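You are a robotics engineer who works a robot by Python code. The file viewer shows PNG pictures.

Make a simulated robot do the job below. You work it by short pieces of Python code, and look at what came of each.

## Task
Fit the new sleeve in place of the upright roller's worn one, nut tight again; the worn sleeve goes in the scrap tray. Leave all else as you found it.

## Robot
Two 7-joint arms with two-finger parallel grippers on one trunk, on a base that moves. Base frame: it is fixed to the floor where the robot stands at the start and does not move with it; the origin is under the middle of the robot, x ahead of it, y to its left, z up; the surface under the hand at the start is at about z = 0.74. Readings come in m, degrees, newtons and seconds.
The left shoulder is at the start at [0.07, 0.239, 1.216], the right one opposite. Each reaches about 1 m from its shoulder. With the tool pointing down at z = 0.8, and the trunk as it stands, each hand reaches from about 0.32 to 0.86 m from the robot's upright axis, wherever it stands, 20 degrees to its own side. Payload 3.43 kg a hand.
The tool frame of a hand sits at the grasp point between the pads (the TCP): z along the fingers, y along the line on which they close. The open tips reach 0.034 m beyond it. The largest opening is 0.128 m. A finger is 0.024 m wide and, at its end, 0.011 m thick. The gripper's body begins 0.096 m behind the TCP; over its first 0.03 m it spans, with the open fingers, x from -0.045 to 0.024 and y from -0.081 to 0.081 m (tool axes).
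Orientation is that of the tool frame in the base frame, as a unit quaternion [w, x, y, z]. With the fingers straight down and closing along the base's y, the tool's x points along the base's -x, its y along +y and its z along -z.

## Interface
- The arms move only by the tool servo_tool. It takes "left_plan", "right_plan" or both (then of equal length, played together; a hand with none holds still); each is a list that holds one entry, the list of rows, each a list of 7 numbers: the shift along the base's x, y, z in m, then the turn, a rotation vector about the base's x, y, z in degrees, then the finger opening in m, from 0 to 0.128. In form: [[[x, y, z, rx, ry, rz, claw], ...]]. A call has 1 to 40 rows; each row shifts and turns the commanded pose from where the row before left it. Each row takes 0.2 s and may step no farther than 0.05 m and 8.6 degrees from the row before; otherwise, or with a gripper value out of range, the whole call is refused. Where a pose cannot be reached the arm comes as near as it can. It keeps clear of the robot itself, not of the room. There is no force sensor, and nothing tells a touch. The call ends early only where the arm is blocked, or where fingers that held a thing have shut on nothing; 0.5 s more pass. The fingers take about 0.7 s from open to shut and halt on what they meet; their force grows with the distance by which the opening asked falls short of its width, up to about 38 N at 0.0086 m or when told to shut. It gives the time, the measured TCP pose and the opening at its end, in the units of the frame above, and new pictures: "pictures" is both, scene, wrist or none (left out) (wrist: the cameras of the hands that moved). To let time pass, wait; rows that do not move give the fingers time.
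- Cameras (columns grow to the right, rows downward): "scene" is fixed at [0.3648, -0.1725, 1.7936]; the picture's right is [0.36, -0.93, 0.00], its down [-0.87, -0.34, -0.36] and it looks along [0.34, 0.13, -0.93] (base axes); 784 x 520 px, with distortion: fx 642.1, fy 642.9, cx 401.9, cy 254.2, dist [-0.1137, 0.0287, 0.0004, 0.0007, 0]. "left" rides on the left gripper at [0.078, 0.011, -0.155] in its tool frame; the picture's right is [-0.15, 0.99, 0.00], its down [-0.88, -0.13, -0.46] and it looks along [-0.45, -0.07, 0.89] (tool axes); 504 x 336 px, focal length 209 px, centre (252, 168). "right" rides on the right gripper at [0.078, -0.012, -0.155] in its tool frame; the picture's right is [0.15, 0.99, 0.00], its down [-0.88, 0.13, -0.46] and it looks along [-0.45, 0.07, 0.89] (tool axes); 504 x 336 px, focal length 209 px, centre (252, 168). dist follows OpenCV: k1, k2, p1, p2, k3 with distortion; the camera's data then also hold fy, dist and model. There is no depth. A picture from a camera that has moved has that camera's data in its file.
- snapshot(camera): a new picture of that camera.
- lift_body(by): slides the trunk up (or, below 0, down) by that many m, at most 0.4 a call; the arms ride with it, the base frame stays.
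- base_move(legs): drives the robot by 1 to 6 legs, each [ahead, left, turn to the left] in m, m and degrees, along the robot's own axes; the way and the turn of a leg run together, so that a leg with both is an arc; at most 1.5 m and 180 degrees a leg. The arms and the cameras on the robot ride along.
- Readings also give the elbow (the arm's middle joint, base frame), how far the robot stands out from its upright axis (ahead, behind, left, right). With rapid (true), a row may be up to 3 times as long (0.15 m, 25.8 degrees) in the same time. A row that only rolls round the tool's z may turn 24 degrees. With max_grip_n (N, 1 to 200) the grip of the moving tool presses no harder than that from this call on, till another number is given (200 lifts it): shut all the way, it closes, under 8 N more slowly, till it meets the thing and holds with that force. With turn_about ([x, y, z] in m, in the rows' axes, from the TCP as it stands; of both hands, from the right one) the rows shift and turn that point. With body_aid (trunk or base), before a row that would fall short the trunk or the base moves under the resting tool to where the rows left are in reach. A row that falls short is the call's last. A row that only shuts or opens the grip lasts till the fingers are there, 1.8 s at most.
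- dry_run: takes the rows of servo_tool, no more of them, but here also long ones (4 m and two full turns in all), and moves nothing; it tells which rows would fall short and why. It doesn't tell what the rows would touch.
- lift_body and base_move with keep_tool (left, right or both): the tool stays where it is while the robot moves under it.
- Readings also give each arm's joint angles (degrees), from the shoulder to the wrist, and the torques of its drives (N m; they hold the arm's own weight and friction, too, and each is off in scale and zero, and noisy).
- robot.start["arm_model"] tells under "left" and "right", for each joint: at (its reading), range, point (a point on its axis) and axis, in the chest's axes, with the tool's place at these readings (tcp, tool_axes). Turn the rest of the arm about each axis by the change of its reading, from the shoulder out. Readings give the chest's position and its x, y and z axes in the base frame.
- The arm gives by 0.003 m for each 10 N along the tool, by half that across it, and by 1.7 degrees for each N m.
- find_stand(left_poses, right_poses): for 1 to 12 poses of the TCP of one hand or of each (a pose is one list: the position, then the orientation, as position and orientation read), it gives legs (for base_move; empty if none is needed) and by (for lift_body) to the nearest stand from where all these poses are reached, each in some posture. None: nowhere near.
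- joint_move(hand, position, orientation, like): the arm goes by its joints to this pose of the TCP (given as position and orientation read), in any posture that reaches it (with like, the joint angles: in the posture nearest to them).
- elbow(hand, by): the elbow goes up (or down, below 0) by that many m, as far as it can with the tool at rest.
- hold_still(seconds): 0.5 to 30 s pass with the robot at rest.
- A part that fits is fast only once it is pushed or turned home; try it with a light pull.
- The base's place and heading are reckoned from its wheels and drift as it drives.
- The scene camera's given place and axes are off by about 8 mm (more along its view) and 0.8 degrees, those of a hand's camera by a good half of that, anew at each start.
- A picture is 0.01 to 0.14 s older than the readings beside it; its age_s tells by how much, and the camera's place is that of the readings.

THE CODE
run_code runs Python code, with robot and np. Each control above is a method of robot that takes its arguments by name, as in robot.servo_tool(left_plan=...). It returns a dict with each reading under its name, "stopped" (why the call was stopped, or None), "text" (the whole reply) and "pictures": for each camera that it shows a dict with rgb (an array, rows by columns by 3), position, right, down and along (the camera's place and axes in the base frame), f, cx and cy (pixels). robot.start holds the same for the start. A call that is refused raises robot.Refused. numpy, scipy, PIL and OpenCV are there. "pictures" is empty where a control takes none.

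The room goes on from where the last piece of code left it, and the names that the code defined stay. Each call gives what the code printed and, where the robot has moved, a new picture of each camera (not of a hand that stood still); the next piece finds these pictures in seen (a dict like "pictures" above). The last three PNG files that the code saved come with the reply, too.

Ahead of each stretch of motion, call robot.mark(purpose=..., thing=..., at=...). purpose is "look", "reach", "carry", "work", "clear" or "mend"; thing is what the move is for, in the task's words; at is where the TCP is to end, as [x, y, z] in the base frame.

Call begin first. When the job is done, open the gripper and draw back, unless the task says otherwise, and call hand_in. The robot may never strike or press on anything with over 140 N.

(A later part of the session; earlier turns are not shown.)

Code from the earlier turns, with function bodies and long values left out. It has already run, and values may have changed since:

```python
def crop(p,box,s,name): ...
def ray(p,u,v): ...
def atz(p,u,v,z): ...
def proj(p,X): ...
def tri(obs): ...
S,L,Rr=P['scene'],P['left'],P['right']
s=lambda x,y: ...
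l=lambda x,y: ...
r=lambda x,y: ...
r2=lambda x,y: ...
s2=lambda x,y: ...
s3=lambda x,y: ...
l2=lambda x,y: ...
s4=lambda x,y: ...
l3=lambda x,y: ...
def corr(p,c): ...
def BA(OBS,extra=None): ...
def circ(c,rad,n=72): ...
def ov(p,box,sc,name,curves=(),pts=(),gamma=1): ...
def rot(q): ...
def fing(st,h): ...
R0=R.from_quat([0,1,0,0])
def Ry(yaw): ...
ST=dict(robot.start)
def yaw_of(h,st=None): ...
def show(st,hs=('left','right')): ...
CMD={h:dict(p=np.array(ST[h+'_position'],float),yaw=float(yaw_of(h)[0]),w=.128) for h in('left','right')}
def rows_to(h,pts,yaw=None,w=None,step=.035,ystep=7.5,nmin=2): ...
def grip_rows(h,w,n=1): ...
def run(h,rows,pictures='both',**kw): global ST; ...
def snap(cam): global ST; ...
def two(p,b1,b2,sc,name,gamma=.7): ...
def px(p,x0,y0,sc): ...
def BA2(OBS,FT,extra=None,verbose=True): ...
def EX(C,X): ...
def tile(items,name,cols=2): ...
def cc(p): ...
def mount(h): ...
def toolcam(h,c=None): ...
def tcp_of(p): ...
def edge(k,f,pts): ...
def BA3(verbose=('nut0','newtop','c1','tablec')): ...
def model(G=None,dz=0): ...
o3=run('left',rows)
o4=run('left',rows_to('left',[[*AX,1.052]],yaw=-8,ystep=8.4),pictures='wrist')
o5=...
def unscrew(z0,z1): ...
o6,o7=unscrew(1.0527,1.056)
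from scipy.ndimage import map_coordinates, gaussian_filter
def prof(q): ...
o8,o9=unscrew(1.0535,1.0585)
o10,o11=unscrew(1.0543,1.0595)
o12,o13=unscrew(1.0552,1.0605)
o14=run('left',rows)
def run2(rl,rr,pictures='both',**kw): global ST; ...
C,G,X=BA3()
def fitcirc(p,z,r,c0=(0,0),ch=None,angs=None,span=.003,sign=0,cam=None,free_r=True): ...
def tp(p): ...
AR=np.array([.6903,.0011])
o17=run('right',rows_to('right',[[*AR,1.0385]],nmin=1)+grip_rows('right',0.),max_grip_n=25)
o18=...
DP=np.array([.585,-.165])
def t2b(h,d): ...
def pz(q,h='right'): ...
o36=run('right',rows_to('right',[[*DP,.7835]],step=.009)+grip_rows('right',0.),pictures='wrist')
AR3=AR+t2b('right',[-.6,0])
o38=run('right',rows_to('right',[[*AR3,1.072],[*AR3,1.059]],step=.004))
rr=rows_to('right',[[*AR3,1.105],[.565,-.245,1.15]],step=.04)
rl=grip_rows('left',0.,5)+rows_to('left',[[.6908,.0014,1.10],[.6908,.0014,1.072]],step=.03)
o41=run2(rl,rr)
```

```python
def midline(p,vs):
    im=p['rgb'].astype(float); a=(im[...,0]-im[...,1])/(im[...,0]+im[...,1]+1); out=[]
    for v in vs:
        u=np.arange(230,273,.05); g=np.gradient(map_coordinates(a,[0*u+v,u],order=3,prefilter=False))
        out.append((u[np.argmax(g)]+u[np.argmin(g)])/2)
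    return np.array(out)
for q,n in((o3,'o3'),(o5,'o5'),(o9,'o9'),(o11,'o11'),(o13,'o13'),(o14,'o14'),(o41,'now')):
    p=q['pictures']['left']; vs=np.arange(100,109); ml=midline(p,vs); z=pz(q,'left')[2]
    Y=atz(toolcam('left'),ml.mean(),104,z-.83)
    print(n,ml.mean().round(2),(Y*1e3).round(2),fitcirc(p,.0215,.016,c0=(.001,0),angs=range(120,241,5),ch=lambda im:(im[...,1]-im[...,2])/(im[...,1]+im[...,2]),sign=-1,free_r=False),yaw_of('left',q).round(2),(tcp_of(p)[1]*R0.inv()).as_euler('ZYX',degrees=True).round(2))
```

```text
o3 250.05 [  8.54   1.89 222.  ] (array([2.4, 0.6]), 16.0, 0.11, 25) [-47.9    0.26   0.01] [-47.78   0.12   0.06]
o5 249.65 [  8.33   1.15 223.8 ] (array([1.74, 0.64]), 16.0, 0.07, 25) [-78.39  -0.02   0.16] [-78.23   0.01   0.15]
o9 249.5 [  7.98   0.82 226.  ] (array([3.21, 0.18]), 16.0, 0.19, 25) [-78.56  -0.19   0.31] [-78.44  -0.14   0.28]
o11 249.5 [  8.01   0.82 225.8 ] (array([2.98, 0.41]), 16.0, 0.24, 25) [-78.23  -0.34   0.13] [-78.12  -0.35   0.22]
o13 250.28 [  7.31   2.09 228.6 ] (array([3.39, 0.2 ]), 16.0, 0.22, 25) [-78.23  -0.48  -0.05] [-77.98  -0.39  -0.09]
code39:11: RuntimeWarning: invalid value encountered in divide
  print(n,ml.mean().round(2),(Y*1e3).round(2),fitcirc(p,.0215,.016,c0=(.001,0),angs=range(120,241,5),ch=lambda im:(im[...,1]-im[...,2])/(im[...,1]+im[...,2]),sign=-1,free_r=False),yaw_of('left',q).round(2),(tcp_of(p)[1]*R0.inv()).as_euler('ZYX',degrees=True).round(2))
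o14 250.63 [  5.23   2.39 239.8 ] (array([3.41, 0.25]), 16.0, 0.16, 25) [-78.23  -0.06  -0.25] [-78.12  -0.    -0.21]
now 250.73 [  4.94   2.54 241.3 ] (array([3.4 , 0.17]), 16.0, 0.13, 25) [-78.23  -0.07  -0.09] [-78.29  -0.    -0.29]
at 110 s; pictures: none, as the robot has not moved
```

```python
NA=np.array([.6919,.0008])
robot.mark(purpose='carry',thing='nut',at=[*map(float,NA),1.054])
o42=run('left',rows_to('left',[[*NA,1.069],[*NA,1.054]],step=.0035),max_grip_n=200)
o42['pictures']['right']=snap('right')['pictures']['right']
print(pz(o42,'left'))
tile([(q['pictures']['left'],(215,105,285,180),8) for q in(o11,o13,o42)]+[(q['pictures']['scene'],(350,185,420,260),8) for q in(o11,o13,o42)],'a.png',3)
ov(o42['pictures']['right'],(404,10,504,110),9,'b.png',gamma=.8); prof(o42)
```

```text
t 111.5 stopped None chest [0.005, -0.0031, 1.2166]
left [0.6919, 0.0001, 1.0556] [-78.23  -0.07  -0.09] 0.0288 [105.6, 8.5, -105.6, 70.4, -70.9, 83.1, 160.2] [25.13, 0.61, 5.07, -3.68, -0.12, 0.07, 0.34]
  cmd [0.6919 0.0008 1.054 ] 282 rows 8 log 41
[0.6914 0.0002 1.056 ]
   lum [(115.55, 50), (117.4, -39), (118.7, 36), (131.45, -10), (147.75, -33), (152.75, -15), (155.7, 42), (167.45, 24)]
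   R-B [(114.7, -23), (131.55, 14), (147.95, -21), (155.3, 30), (167.35, -9)]
at 112 s; pictures: scene, left, a.png, b.png
```

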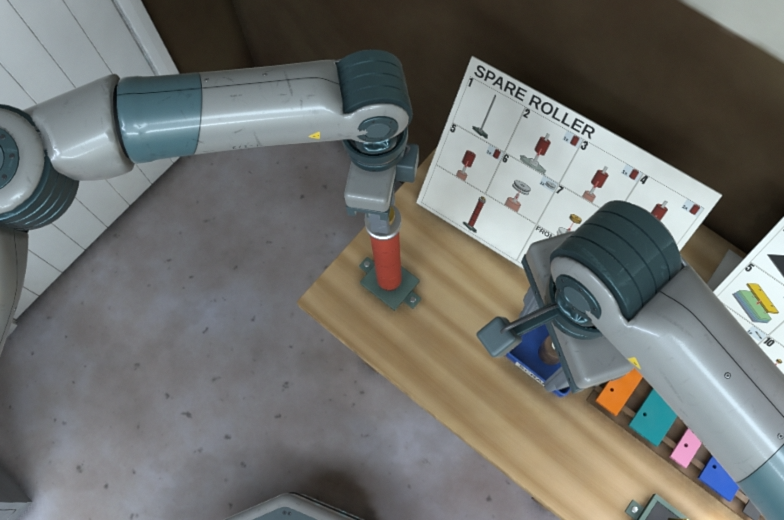

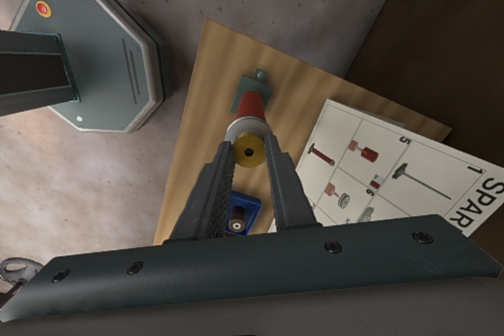

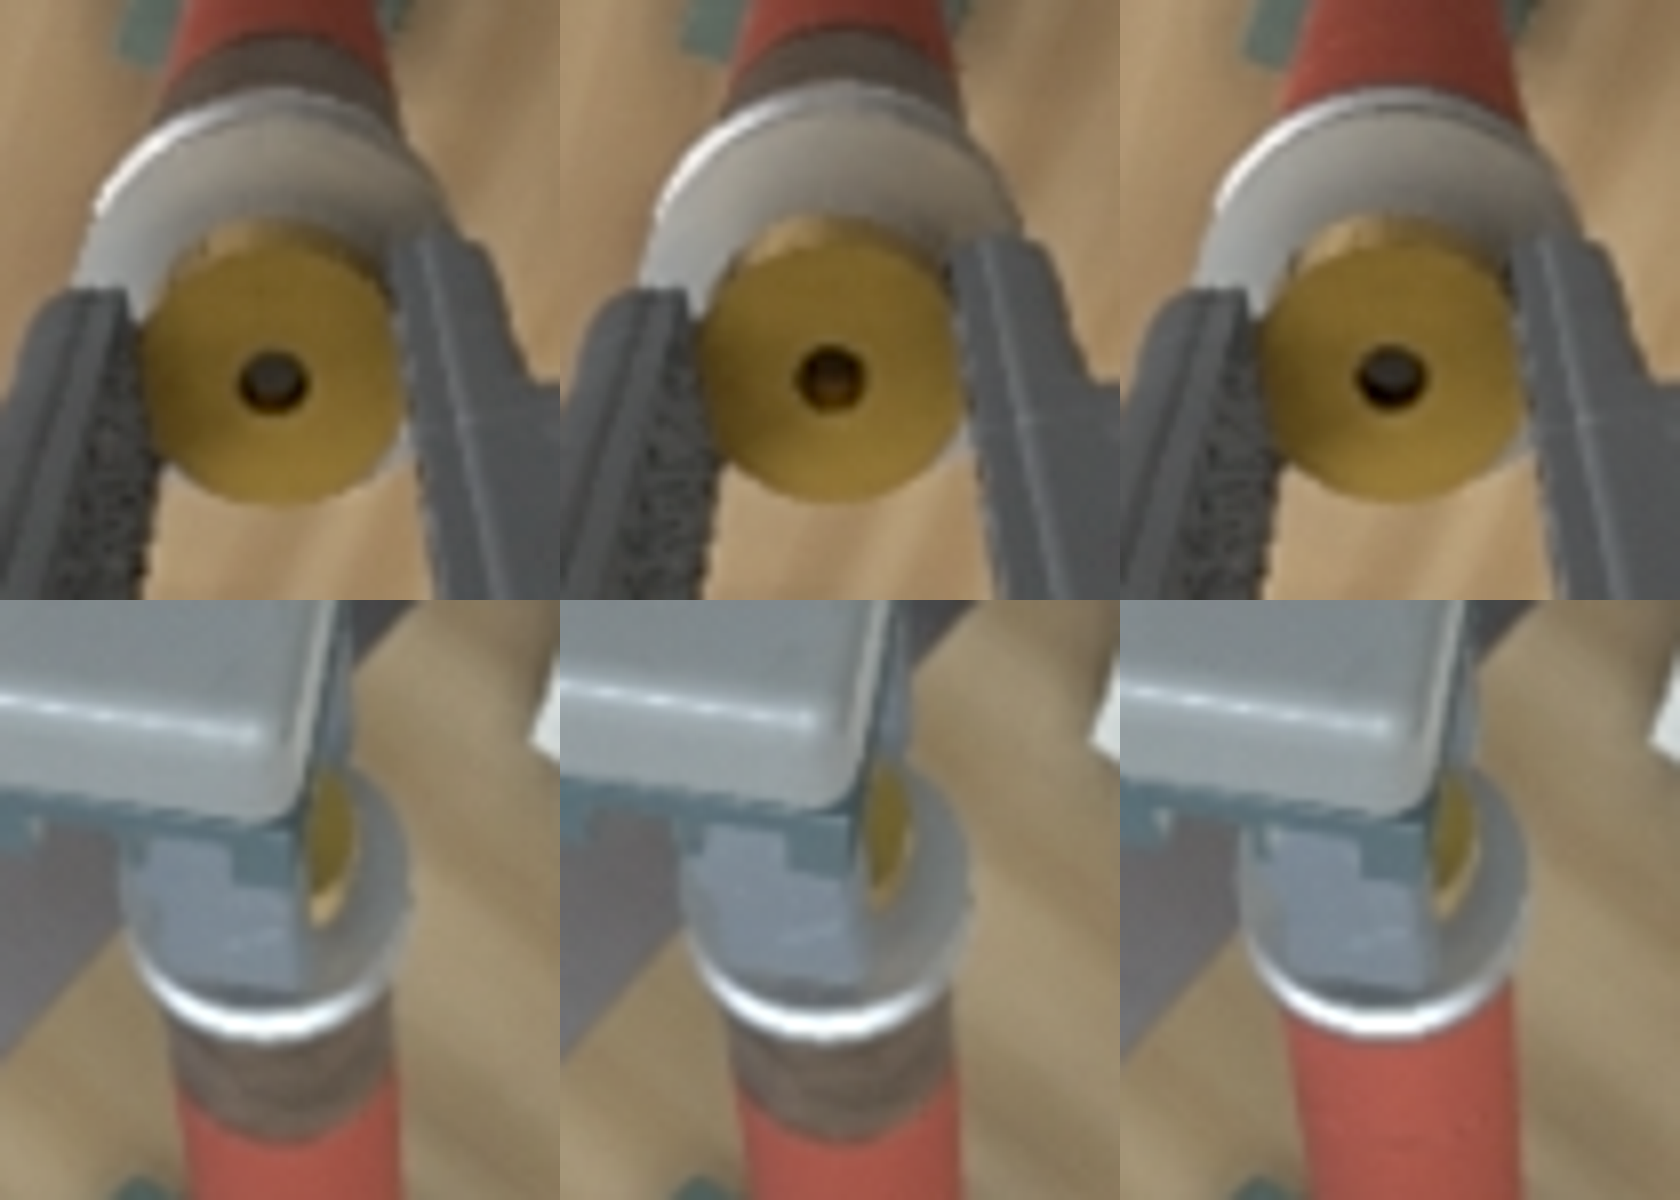

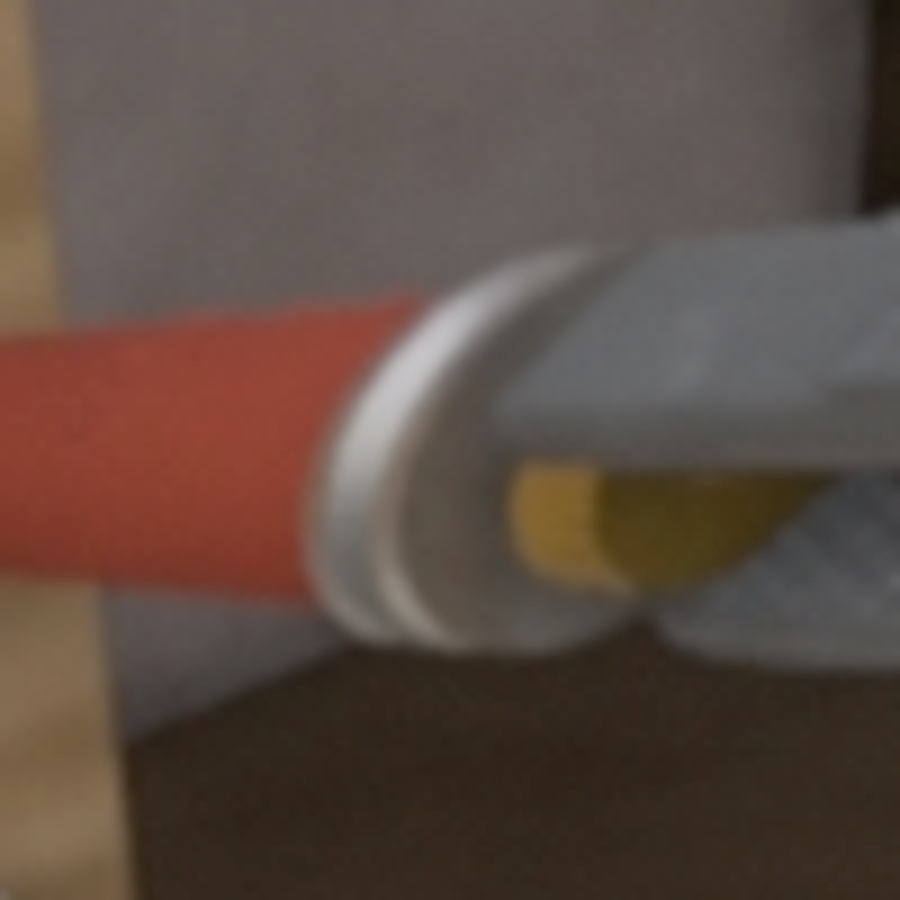

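```python
A282=np.array([.6915,.0022]); A46=np.array([.6900,.0030])
def screw_rows(z1,off=0.,y1=-46,ystep=20):
    c=CMD['left']; y0=c['yaw']; p0=c['p'].copy(); rows=rows_to('left',[p0],yaw=y1,ystep=ystep)
    ys=y0+np.r_[0,np.cumsum([r_[5] for r_ in rows])]; t=(ys-y0)/(y1-y0)
    pos=np.array([[*(A46+(A282-A46)*(y+46)/328-Ry(y).apply([off,0,0])[:2]),z1] for y in ys])
    pos+=np.outer(1-t,p0-pos[0])
    for r_,d in zip(rows,np.diff(pos,axis=0)): r_[:3]=map(float,d)
    c['p']=pos[-1].copy(); return rows
def regrip(z):
    o=run('left',grip_rows('left',.042)+rows_to('left',[[*A282,z]],yaw=282,ystep=23.5)+grip_rows('left',0.))
    o['pictures']['right']=snap('right')['pictures']['right']; return o
def side(q):
    im=q['pictures']['right']['rgb'].astype(float); u=np.arange(430,480,.02); out=[]
    def ed(a,lo,hi,sg):
        g=sg*np.gradient(np.mean([map_coordinates(a,[0*u+v,u],order=3,prefilter=False) for v in(65,66,67,68)],0)); g[(u<lo)|(u>hi)]=-9; return u[np.argmax(g)]
    d=ed(im[...,0]-im[...,1],432,444,-1); b=ed(im[...,1]-im[...,2],451,465,1); t=ed(im[...,0],462,476,-1)
    return round(d,2),round(b-d,2),round(t-d,2)
robot.mark(purpose='work',thing='nut',at=[*map(float,A46),1.053])
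o43=run('left',screw_rows(1.053,off=.0015,ystep=17))
print(pz(o43,'left'))
if not o43['stopped']:
    o44=regrip(1.0555)
    print(pz(o44,'left'),side(o42),side(o44))
    tile([(q['pictures']['left'],(215,105,285,180),8) for q in(o42,o43,o44)]+[(q['pictures']['right'],(425,25,495,100),8) for q in(o42,o44)],'a.png',3)
```

```text
t 116.5 stopped None chest [0.0061, -0.0012, 1.2158]
left [0.6904, 0.0007, 1.0543] [-45.79  -0.19  -0.17] 0.0288 [96.2, 9.8, -88.0, 70.6, -85.2, 94.5, -164.7] [24.03, 0.51, 5.81, -0.61, 0.29, 0.9, 0.33]
  cmd [0.691  0.0019 1.053 ] -46 rows 22 log 42
[0.6903 0.0005 1.0543]
t 121.2 stopped None chest [0.0069, -0.0003, 1.2162]
left [0.6901, 0.0012, 1.0539] [-77.91   0.11  -0.23] 0.0303 [105.7, 8.6, -105.6, 70.6, -71.0, 83.2, 160.9] [27.15, 0.94, 7.35, -3.52, 0.57, 0.54, 0.41]
  cmd [0.6915 0.0022 1.0555] 282 rows 19 log 43
[0.6906 0.0015 1.054 ] (np.float64(437.44), np.float64(23.12), np.float64(32.06)) (np.float64(436.86), np.float64(22.42), np.float64(31.12))
at 121 s; pictures: scene, a.png
```

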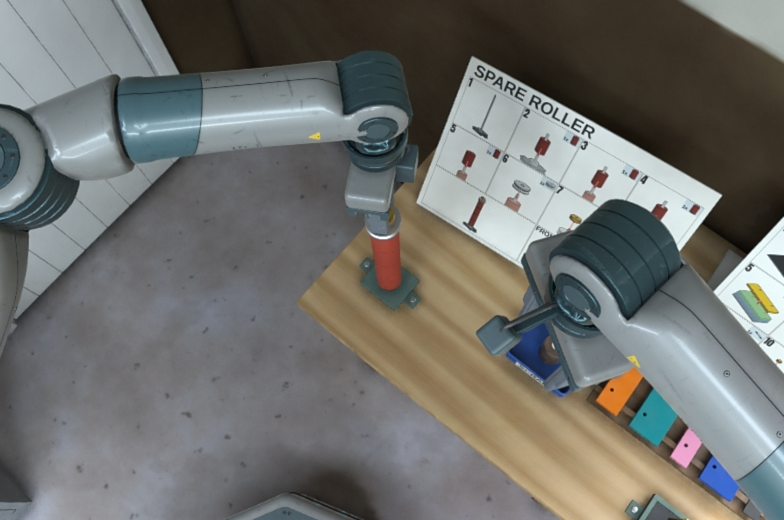

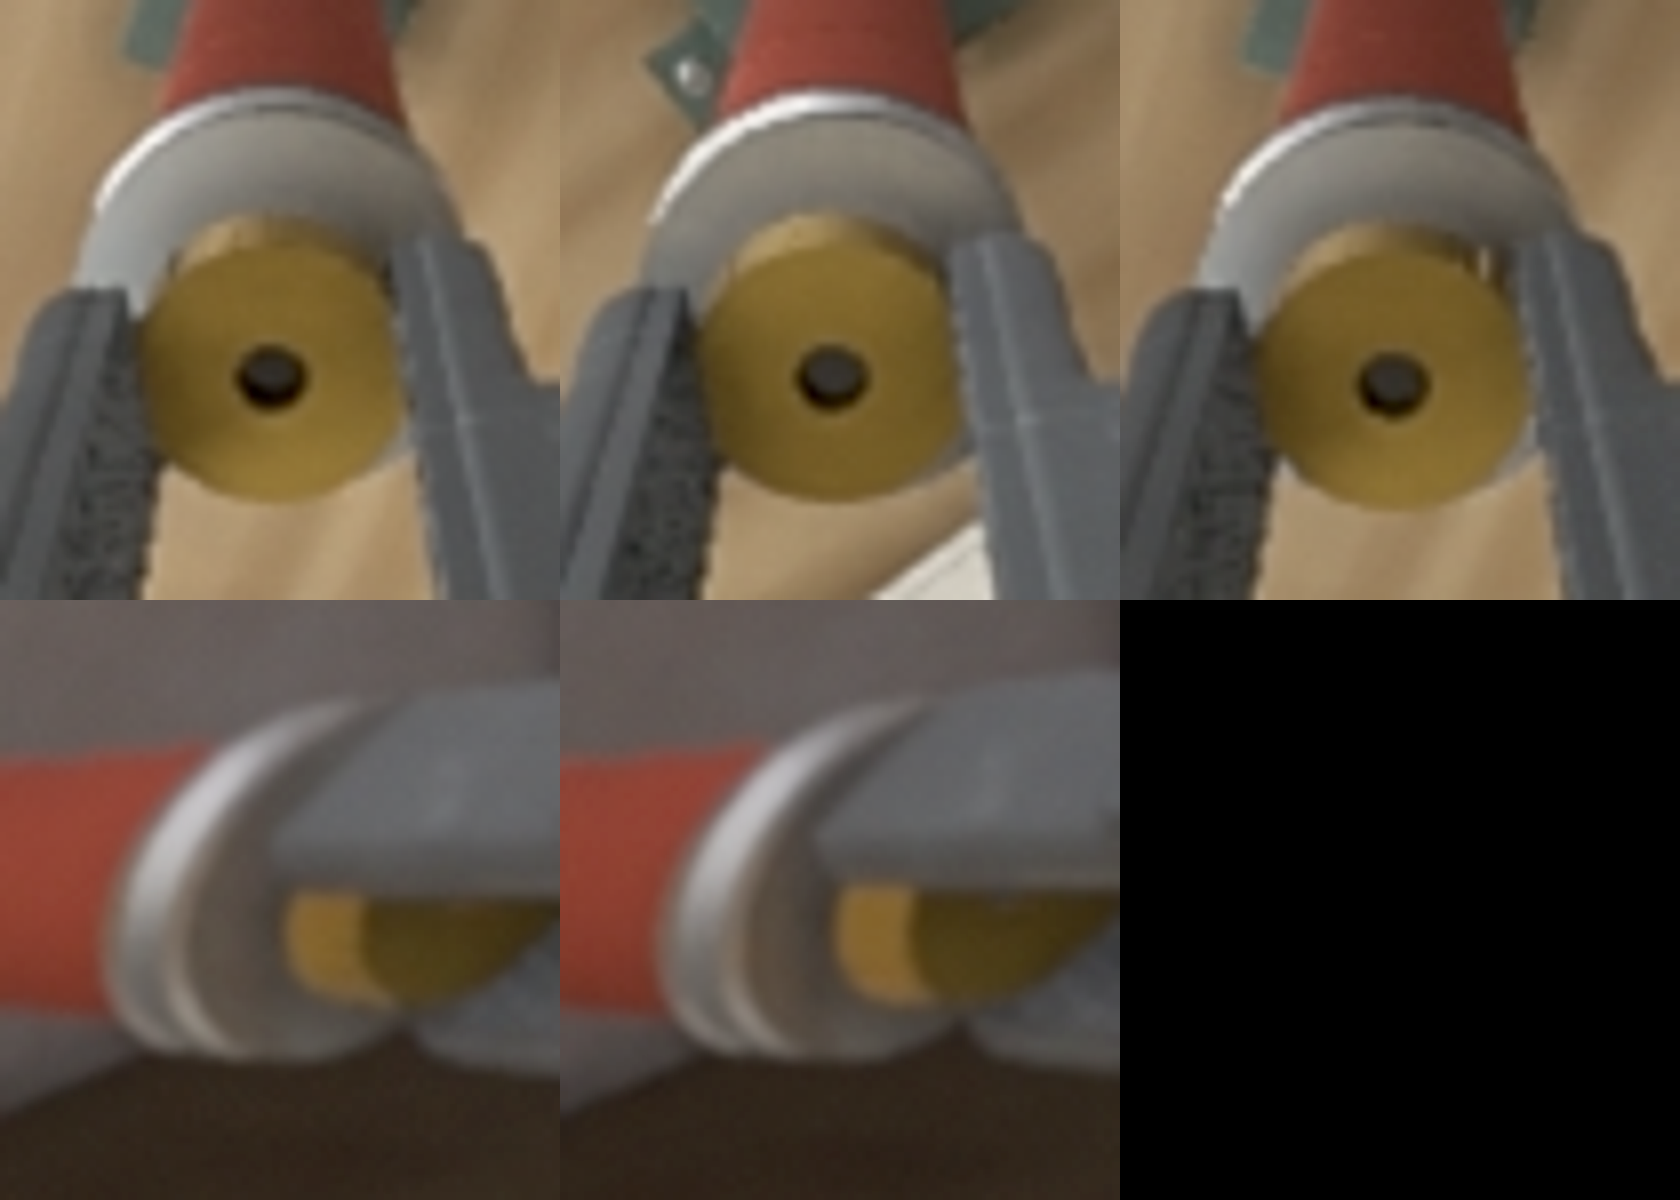

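```python
SR=[o42,o44]; SE=[o43]
for z1,zg in((1.052,1.055),(1.0517,1.0545)):
    robot.mark(purpose='work',thing='nut',at=[*map(float,A46),z1])
    a=run('left',screw_rows(z1,off=.0006,ystep=21),pictures='wrist'); SE.append(a)
    if a['stopped'] or a['left_joint torques'][6]<-.15: break
    b=regrip(zg); SR.append(b); print(pz(a,'left'),pz(b,'left'),side(b))
    if side(SR[-2])[2]-side(b)[2]<.3: break
tile([(q['pictures']['left'],(220,115,280,175),7) for q in SR[-3:]]+[(q['pictures']['right'],(430,30,490,90),7) for q in SR[-3:]],'a.png',3)
```

```text
t 125.4 stopped None chest [0.0062, -0.002, 1.2161]
left [0.6899, -0.0012, 1.0538] [-46.41  -0.77  -0.05] 0.0289 [95.9, 10.3, -87.7, 71.8, -86.0, 94.1, -164.5] [24.07, 1.03, 5.39, 0.7, 1.37, 2.6, 0.33]
  cmd [0.6904 0.0026 1.052 ] -46 rows 18 log 44
t 130.2 stopped None chest [0.0067, -0.0012, 1.2154]
left [0.691, 0.0005, 1.0542] [-77.98   0.27  -0.22] 0.0307 [105.7, 8.6, -105.7, 70.6, -70.9, 83.2, 160.8] [28.3, -1.41, 8.62, -3.65, 0.48, -0.21, 0.4]
  cmd [0.6915 0.0022 1.055 ] 282 rows 19 log 45
[ 0.6907 -0.0009  1.054 ] [0.6911 0.0016 1.0544] (np.float64(436.38), np.float64(21.48), np.float64(30.22))
t 134.3 stopped None chest [0.0067, -0.0023, 1.2155]
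left [0.6913, -0.0002, 1.0518] [-46.52  -0.35  -0.23] 0.029 [96.0, 10.0, -88.0, 71.1, -85.5, 94.3, -165.0] [24.8, 0.77, 5.91, 0.71, 0.87, 1.91, 0.37]
  cmd [0.6904 0.0026 1.0517] -46 rows 18 log 46
t 139.0 stopped None chest [0.0061, -0.0014, 1.2157]
left [0.6897, 0.0015, 1.0538] [-77.98   0.02  -0.16] 0.0304 [105.4, 8.9, -104.9, 71.0, -71.6, 83.4, 161.1] [27.18, 0.84, 6.97, -3.0, 0.3, 0.45, 0.28]
  cmd [0.6915 0.0022 1.0545] 282 rows 19 log 47
[ 0.6913 -0.0002  1.0529] [0.6899 0.0016 1.054 ] (np.float64(436.54), np.float64(20.84), np.float64(29.42))
at 139 s; pictures: scene, a.png
```

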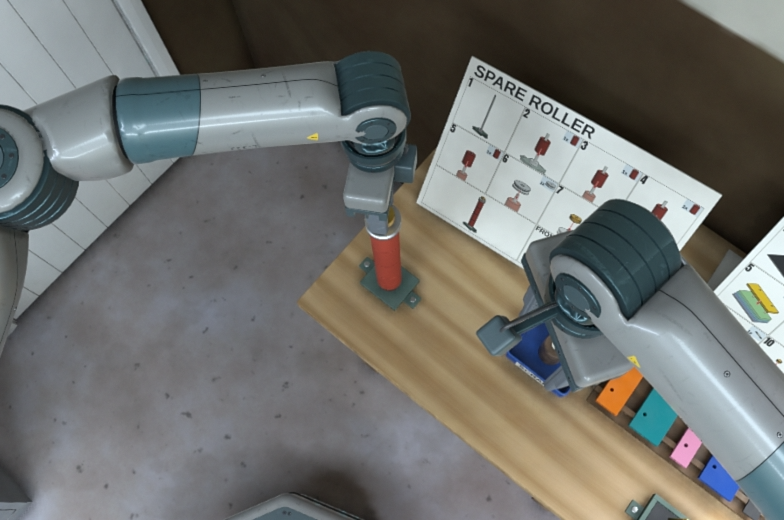

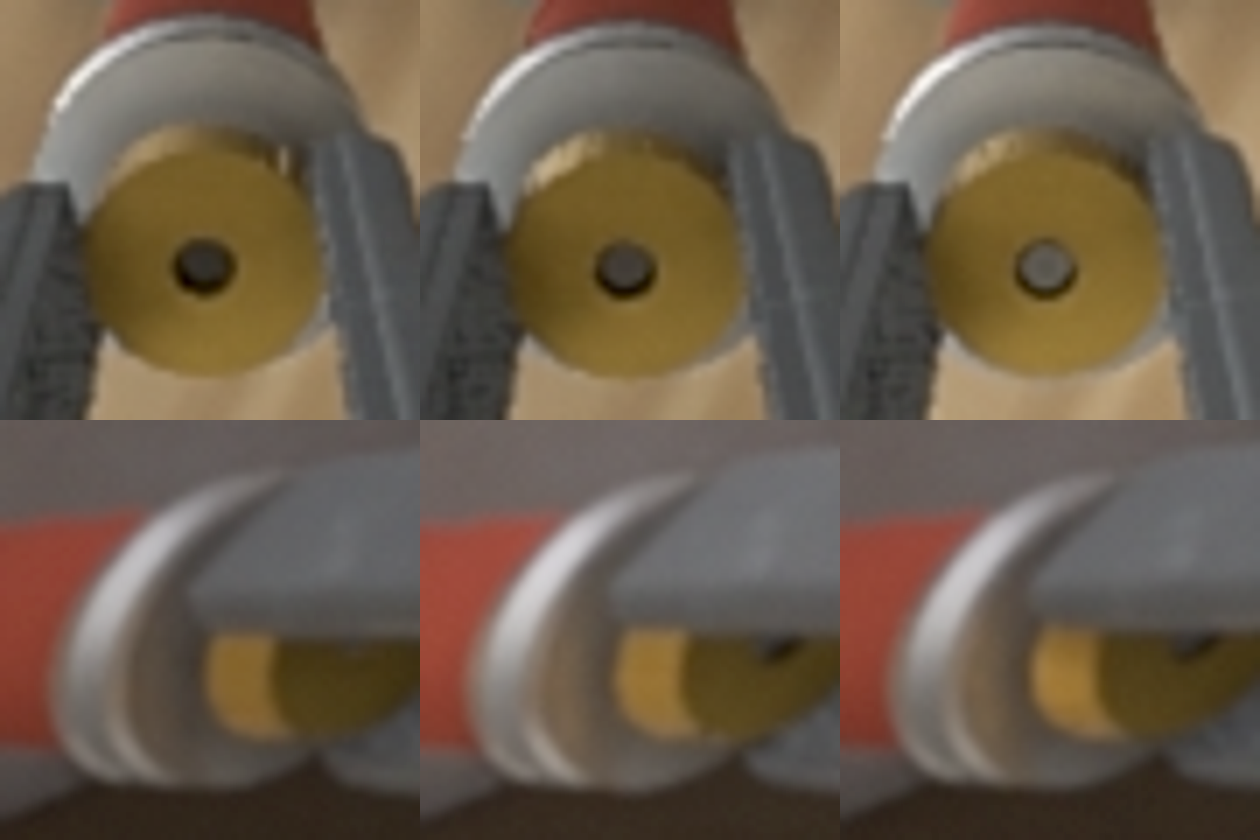

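```python
robot.mark(purpose='work',thing='nut',at=[*map(float,A46),1.0522])
a=run('left',screw_rows(1.0522,off=.0003,ystep=18),pictures='wrist'); SE.append(a)
if not(a['stopped'] or a['left_joint torques'][6]<-.15):
    b=regrip(1.0535); SR.append(b); print(pz(a,'left'),pz(b,'left'),side(b))
tile([(q['pictures']['left'],(220,115,280,175),7) for q in (o3,o5,SR[-1])]+[(q['pictures']['right'],(430,30,490,90),7) for q in SR[-3:]],'a.png',3)
```

```text
t 143.8 stopped None chest [0.008, -0.0029, 1.2159]
left [0.6918, -0.0002, 1.0525] [-46.26  -0.3   -0.12] 0.0288 [95.9, 10.2, -87.9, 71.4, -85.6, 94.3, -164.8] [24.93, 1.24, 5.66, -0.48, 1.05, 2.51, 0.32]
  cmd [0.6902 0.0028 1.0522] -46 rows 21 log 48
t 148.6 stopped None chest [0.0056, -0.0022, 1.215]
left [0.6907, 0.0024, 1.053] [-77.98   0.25  -0.06] 0.0306 [104.7, 9.0, -103.9, 70.8, -72.6, 84.2, 161.2] [27.51, -1.42, 7.41, -3.62, 0.29, -0.09, 0.43]
  cmd [0.6915 0.0022 1.0535] 282 rows 19 log 49
[ 0.6918 -0.0004  1.0525] [0.6905 0.0024 1.0531] (np.float64(436.48), np.float64(19.86), np.float64(28.18))
at 149 s; pictures: scene, a.png
```

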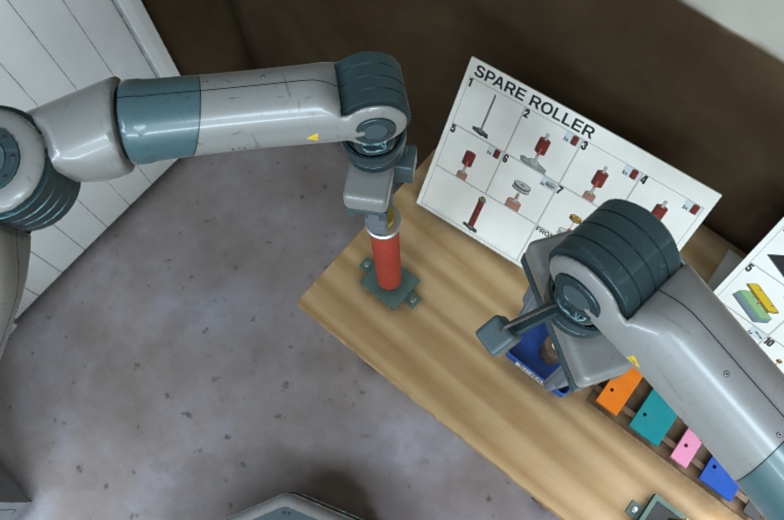

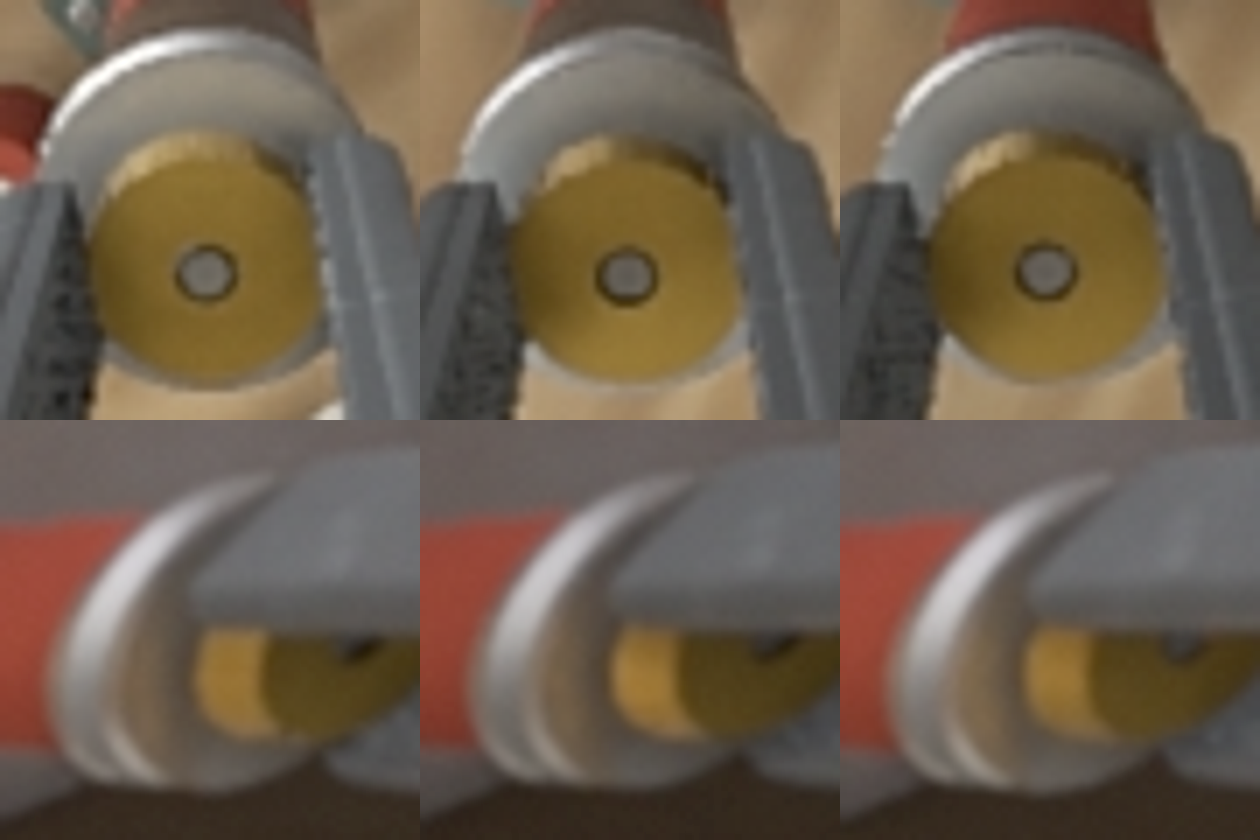

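```python
robot.mark(purpose='work',thing='nut',at=[.6905,.0026,1.052])
FS=[]
for y in (222,172,127,82,37,-8,-46):
    z=1.0535-.0018*(282-y)/328
    a=run('left',screw_rows(z,y1=y,ystep=14),pictures='wrist'); FS.append(a)
    lag=(yaw_of('left',a)[0]-y+180)%360-180; print('   lag',round(lag,2),'tau7',a['left_joint torques'][6])
    if a['stopped'] or a['left_joint torques'][6]<-.05: break
tile([(q['pictures']['left'],(220,115,280,175),7) for q in [SR[-1]]+FS],'a.png',4)
```

```text
t 150.6 stopped None chest [0.0066, -0.0018, 1.2155]
left [0.6918, 0.0015, 1.0507] [-138.27    0.36    0.02] 0.0306 [102.2, 9.6, -99.1, 71.0, -76.9, 87.2, 101.9] [27.4, -0.48, 8.2, -1.19, 0.99, 1.05, 0.32]
  cmd [0.6912 0.0023 1.0532] 222 rows 7 log 50
   lag -0.27 tau7 0.32
t 152.2 stopped None chest [0.007, -0.0018, 1.2177]
left [0.6899, -0.0003, 1.0539] [171.98   0.13   0.22] 0.0292 [100.7, 9.8, -96.7, 71.3, -78.7, 88.4, 52.7] [27.18, -0.01, 7.91, -1.58, 0.3, 0.97, 0.2]
  cmd [0.691  0.0025 1.0529] 172 rows 6 log 51
   lag -0.02 tau7 0.2
t 154.1 stopped None chest [0.0074, -0.0021, 1.2177]
left [0.6898, -0.0004, 1.0537] [126.92   0.31   0.1 ] 0.0292 [99.3, 10.0, -94.0, 71.3, -80.8, 90.2, 7.9] [27.01, 0.32, 6.33, -1.67, 0.37, 1.58, 0.34]
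  cmd [0.6908 0.0026 1.0526] 127 rows 6 log 52
   lag -0.08 tau7 0.34
t 156.1 stopped None chest [0.0071, -0.0019, 1.2177]
left [0.6897, -0.0003, 1.0536] [82.13  0.15 -0.17] 0.0292 [98.1, 10.0, -91.8, 71.3, -82.6, 91.7, -36.7] [28.4, 0.19, 6.82, -1.26, 0.34, 1.1, -0.01]
  cmd [0.6906 0.0027 1.0524] 82 rows 6 log 53
   lag 0.13 tau7 -0.01
t 158.1 stopped None chest [0.007, -0.0021, 1.2177]
left [0.6895, -0.0003, 1.0536] [37.09  0.04 -0.47] 0.031 [97.0, 10.2, -90.0, 71.5, -84.1, 92.7, -81.4] [25.51, 0.22, 7.24, -0.45, 0.68, 1.66, 0.09]
  cmd [0.6904 0.0028 1.0522] 37 rows 6 log 54
   lag 0.09 tau7 0.09
t 159.9 stopped None chest [0.0067, -0.002, 1.2177]
left [0.6891, 0.0007, 1.0531] [-7.91  0.11 -0.12] 0.031 [96.2, 10.0, -88.6, 71.1, -85.0, 94.1, -126.4] [26.92, 0.63, 7.82, -1.58, -0.13, 0.94, 0.0]
  cmd [0.6902 0.0029 1.0519] -8 rows 6 log 55
   lag 0.09 tau7 0.0
t 161.2 stopped None chest [0.0066, -0.0009, 1.2177]
left [0.6886, 0.0019, 1.052] [-45.54   0.06  -0.15] 0.0304 [95.6, 10.2, -87.6, 71.4, -85.9, 94.7, -164.0] [26.85, 0.69, 7.47, -1.91, -0.52, 0.51, -0.17]
  cmd [0.69   0.003  1.0517] -46 rows 4 log 56
   lag 0.46 tau7 -0.17
at 161 s; pictures: scene, left, a.png
```

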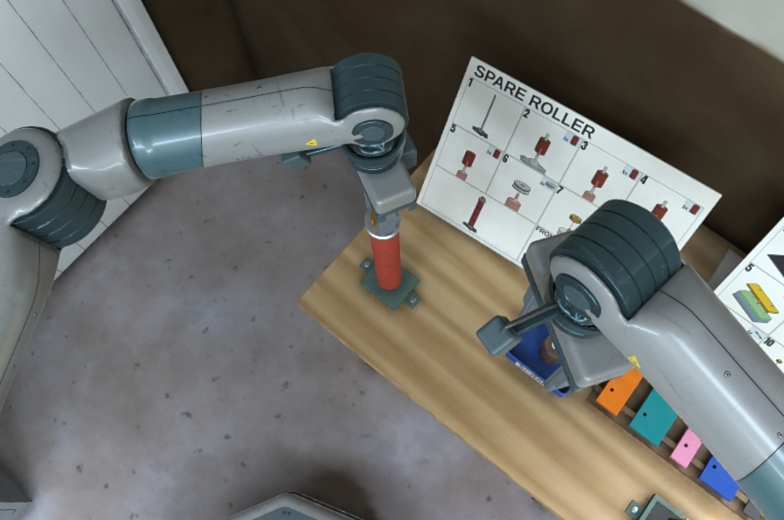

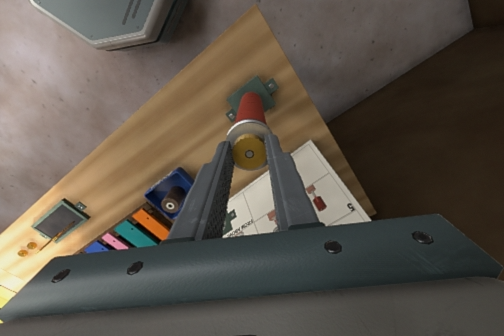

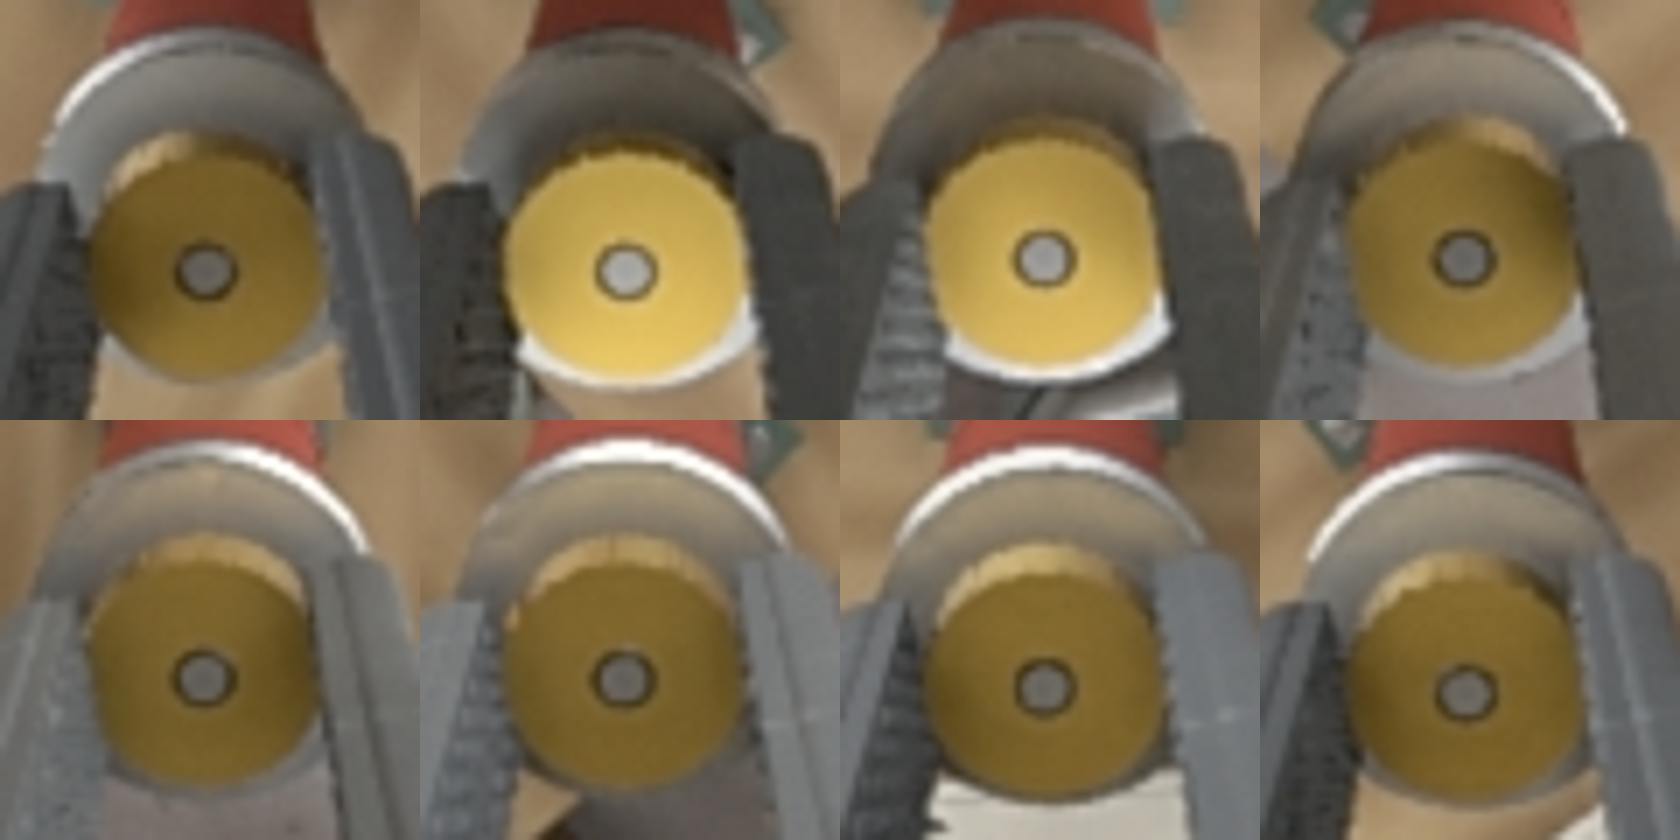

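```python
for i in range(2):
    o=robot.hold_still(seconds=.5); show(o,('left',))
Ln=snap('left')['pictures']['left']; Rn=snap('right')['pictures']['right']
tile([(o3['pictures']['left'],(225,125,275,175),14),(Ln,(225,125,275,175),14),(o6['pictures']['left'],(225,125,275,175),14),(Rn,(430,30,500,100),10)],'a.png',2)
def tipratio(p):
    im=p['rgb'].astype(float); f_=fitcirc(p,.0215,.0035,c0=(.001,.0004),span=.002,ch=lambda im:im[...,0]-im[...,2],sign=1,free_r=False); uv=proj(toolcam('left'),[*(f_[0]*1e-3),.0215])[0]
    yy,xx=np.mgrid[:336,:504]; d=np.hypot(xx-uv[0],yy-uv[1]); return uv.round(2),round(im[d<1.9,0].mean()/im[(d>6)&(d<9),0].mean(),3)
for n,q in zip('o3 o4 o5 o6 o7 o8 o10'.split(),(o3,o4,o5,o6,o7,o8,o10)): print(n,tipratio(q['pictures']['left']))
for q in SR[-2:]+SE[-1:]+FS: print(yaw_of('left',q)[0].round(),tipratio(q['pictures']['left']))
print(tipratio(Ln))
```

```text
t 161.7 stopped None chest [0.0066, -0.0009, 1.2177]
left [0.6886, 0.0019, 1.052] [-45.69  -0.04  -0.11] 0.0304 [95.6, 10.2, -87.6, 71.4, -85.9, 94.7, -164.2] [27.65, 0.15, 7.2, -0.98, -0.25, 0.57, -0.02]
t 162.2 stopped None chest [0.0066, -0.0009, 1.2177]
left [0.6886, 0.0019, 1.052] [-45.8   -0.04  -0.11] 0.0304 [95.6, 10.2, -87.6, 71.4, -85.9, 94.7, -164.3] [27.51, 0.46, 8.46, -2.08, -0.26, 0.41, 0.16]
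o3 (array([249.25, 153.87]), np.float64(0.859))
o4 (array([248.99, 154.38]), np.float64(0.84))
o5 (array([249.25, 153.96]), np.float64(0.719))
o6 (array([248.94, 153.52]), np.float64(0.81))
o7 (array([248.87, 151.19]), np.float64(0.624))
o8 (array([249.07, 154.24]), np.float64(0.62))
o10 (array([249.08, 154.36]), np.float64(0.447))
-78.0 (array([248.95, 153.28]), np.float64(0.665))
-78.0 (array([248.89, 153.56]), np.float64(0.811))
-46.0 (array([248.52, 151.13]), np.float64(0.852))
-138.0 (array([248.99, 153.46]), np.float64(0.768))
172.0 (array([248.73, 151.64]), np.float64(0.73))
127.0 (array([248.78, 151.63]), np.float64(0.729))
82.0 (array([248.51, 151.66]), np.float64(0.829))
37.0 (array([248.7 , 151.85]), np.float64(0.794))
-8.0 (array([248.75, 152.96]), np.float64(0.826))
-46.0 (array([249.14, 153.79]), np.float64(0.862))
(array([249.03, 153.83]), np.float64(0.848))
at 162 s; pictures: scene, a.png
```

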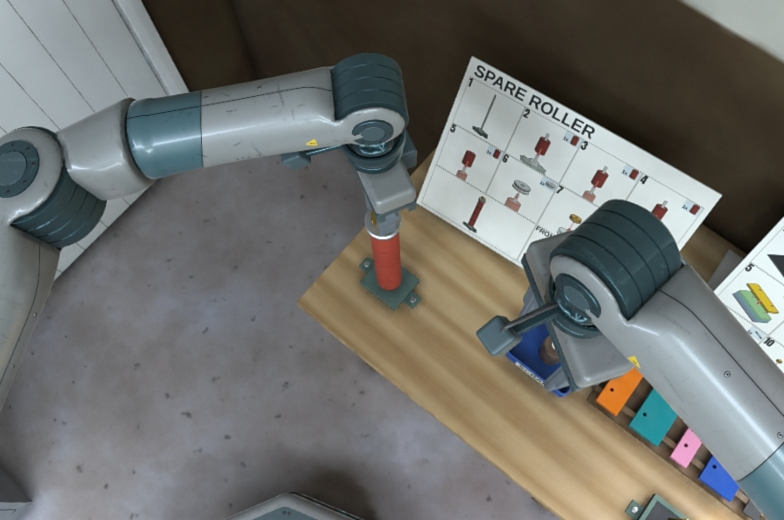

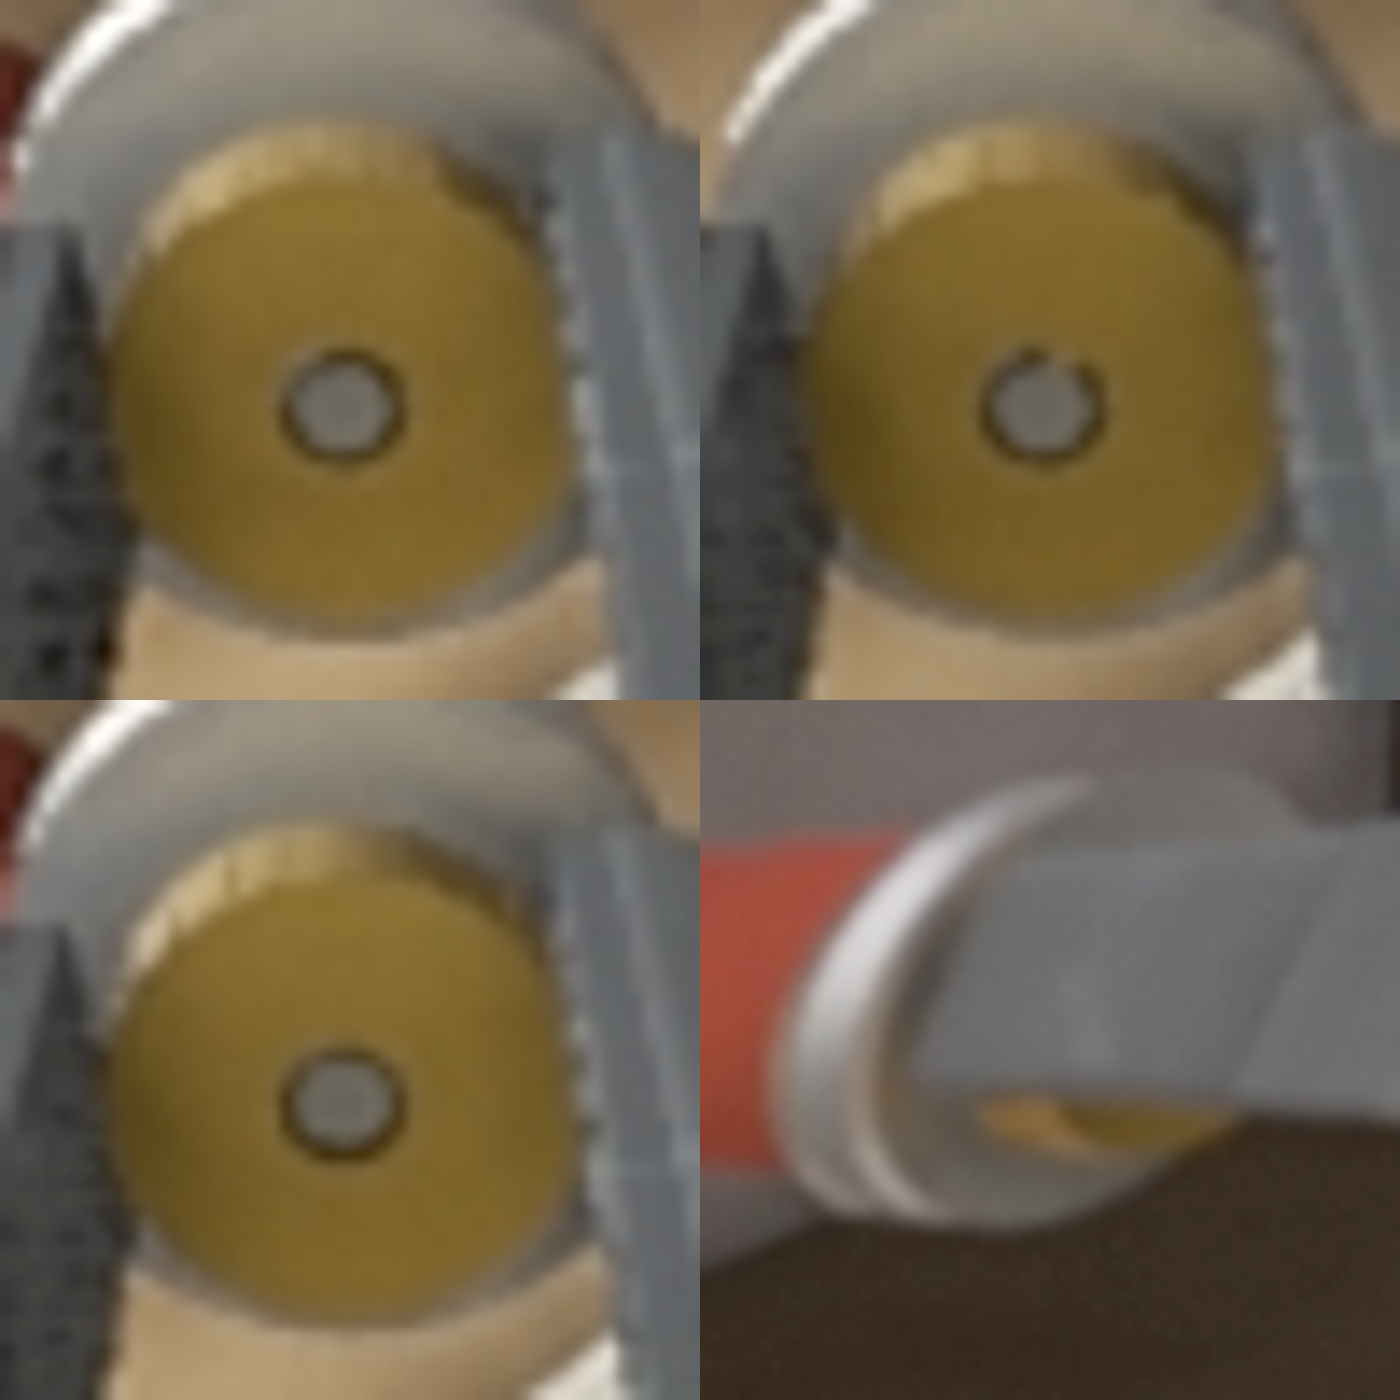

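```python
robot.mark(purpose='clear',thing='nut',at=[.625,.18,1.135])
oe=run('left',grip_rows('left',.06)+rows_to('left',[[*A46,1.115],[.625,.18,1.135]],w=.10))
Se=oe['pictures']['scene']; oe['pictures']['right']=snap('right')['pictures']['right']
print(side(oe))
for p in(S,Se):
    print('nut',fitcirc(p,1.0296,.016,c0=X['nut0'][:2],cam=cc(p),angs=range(-60,121,5),ch=lambda im:im[...,0]-im[...,2],sign=-1,free_r=False),'hole',fitcirc(p,1.0296,.004,c0=X['nut0'][:2],cam=cc(p),span=.002,ch=lambda im:im[...,0]-im[...,2],sign=1))
tile([(S,(345,195,425,315),7),(Se,(345,195,425,315),7)],'a.png')
tile([(oe['pictures']['right'],(404,15,504,105),8),(oe['pictures']['right'],(215,95,315,185),8)],'b.png')
```

```text
t 165.9 stopped None chest [0.0057, -0.001, 1.2155]
left [0.624, 0.1777, 1.1347] [-46.05   0.12  -0.3 ] 0.0995 [102.1, 34.0, -83.9, 93.9, -78.9, 101.9, -164.5] [24.15, -2.38, 8.0, -1.93, 0.15, 0.01, 0.28]
  cmd [0.625 0.18  1.135] -46 rows 11 log 57
(np.float64(435.92), np.float64(20.1), np.float64(27.7))
nut (array([689.69,   3.25]), 16.0, 0.1, 37) hole (array([689.6 ,   3.18]), np.float64(3.53), 0.05, 60)
nut (array([689.61,   3.23]), 16.0, 0.07, 37) hole (array([689.7,   3.2]), np.float64(3.65), 0.04, 60)
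at 166 s; pictures: scene, left, a.png, b.png
```

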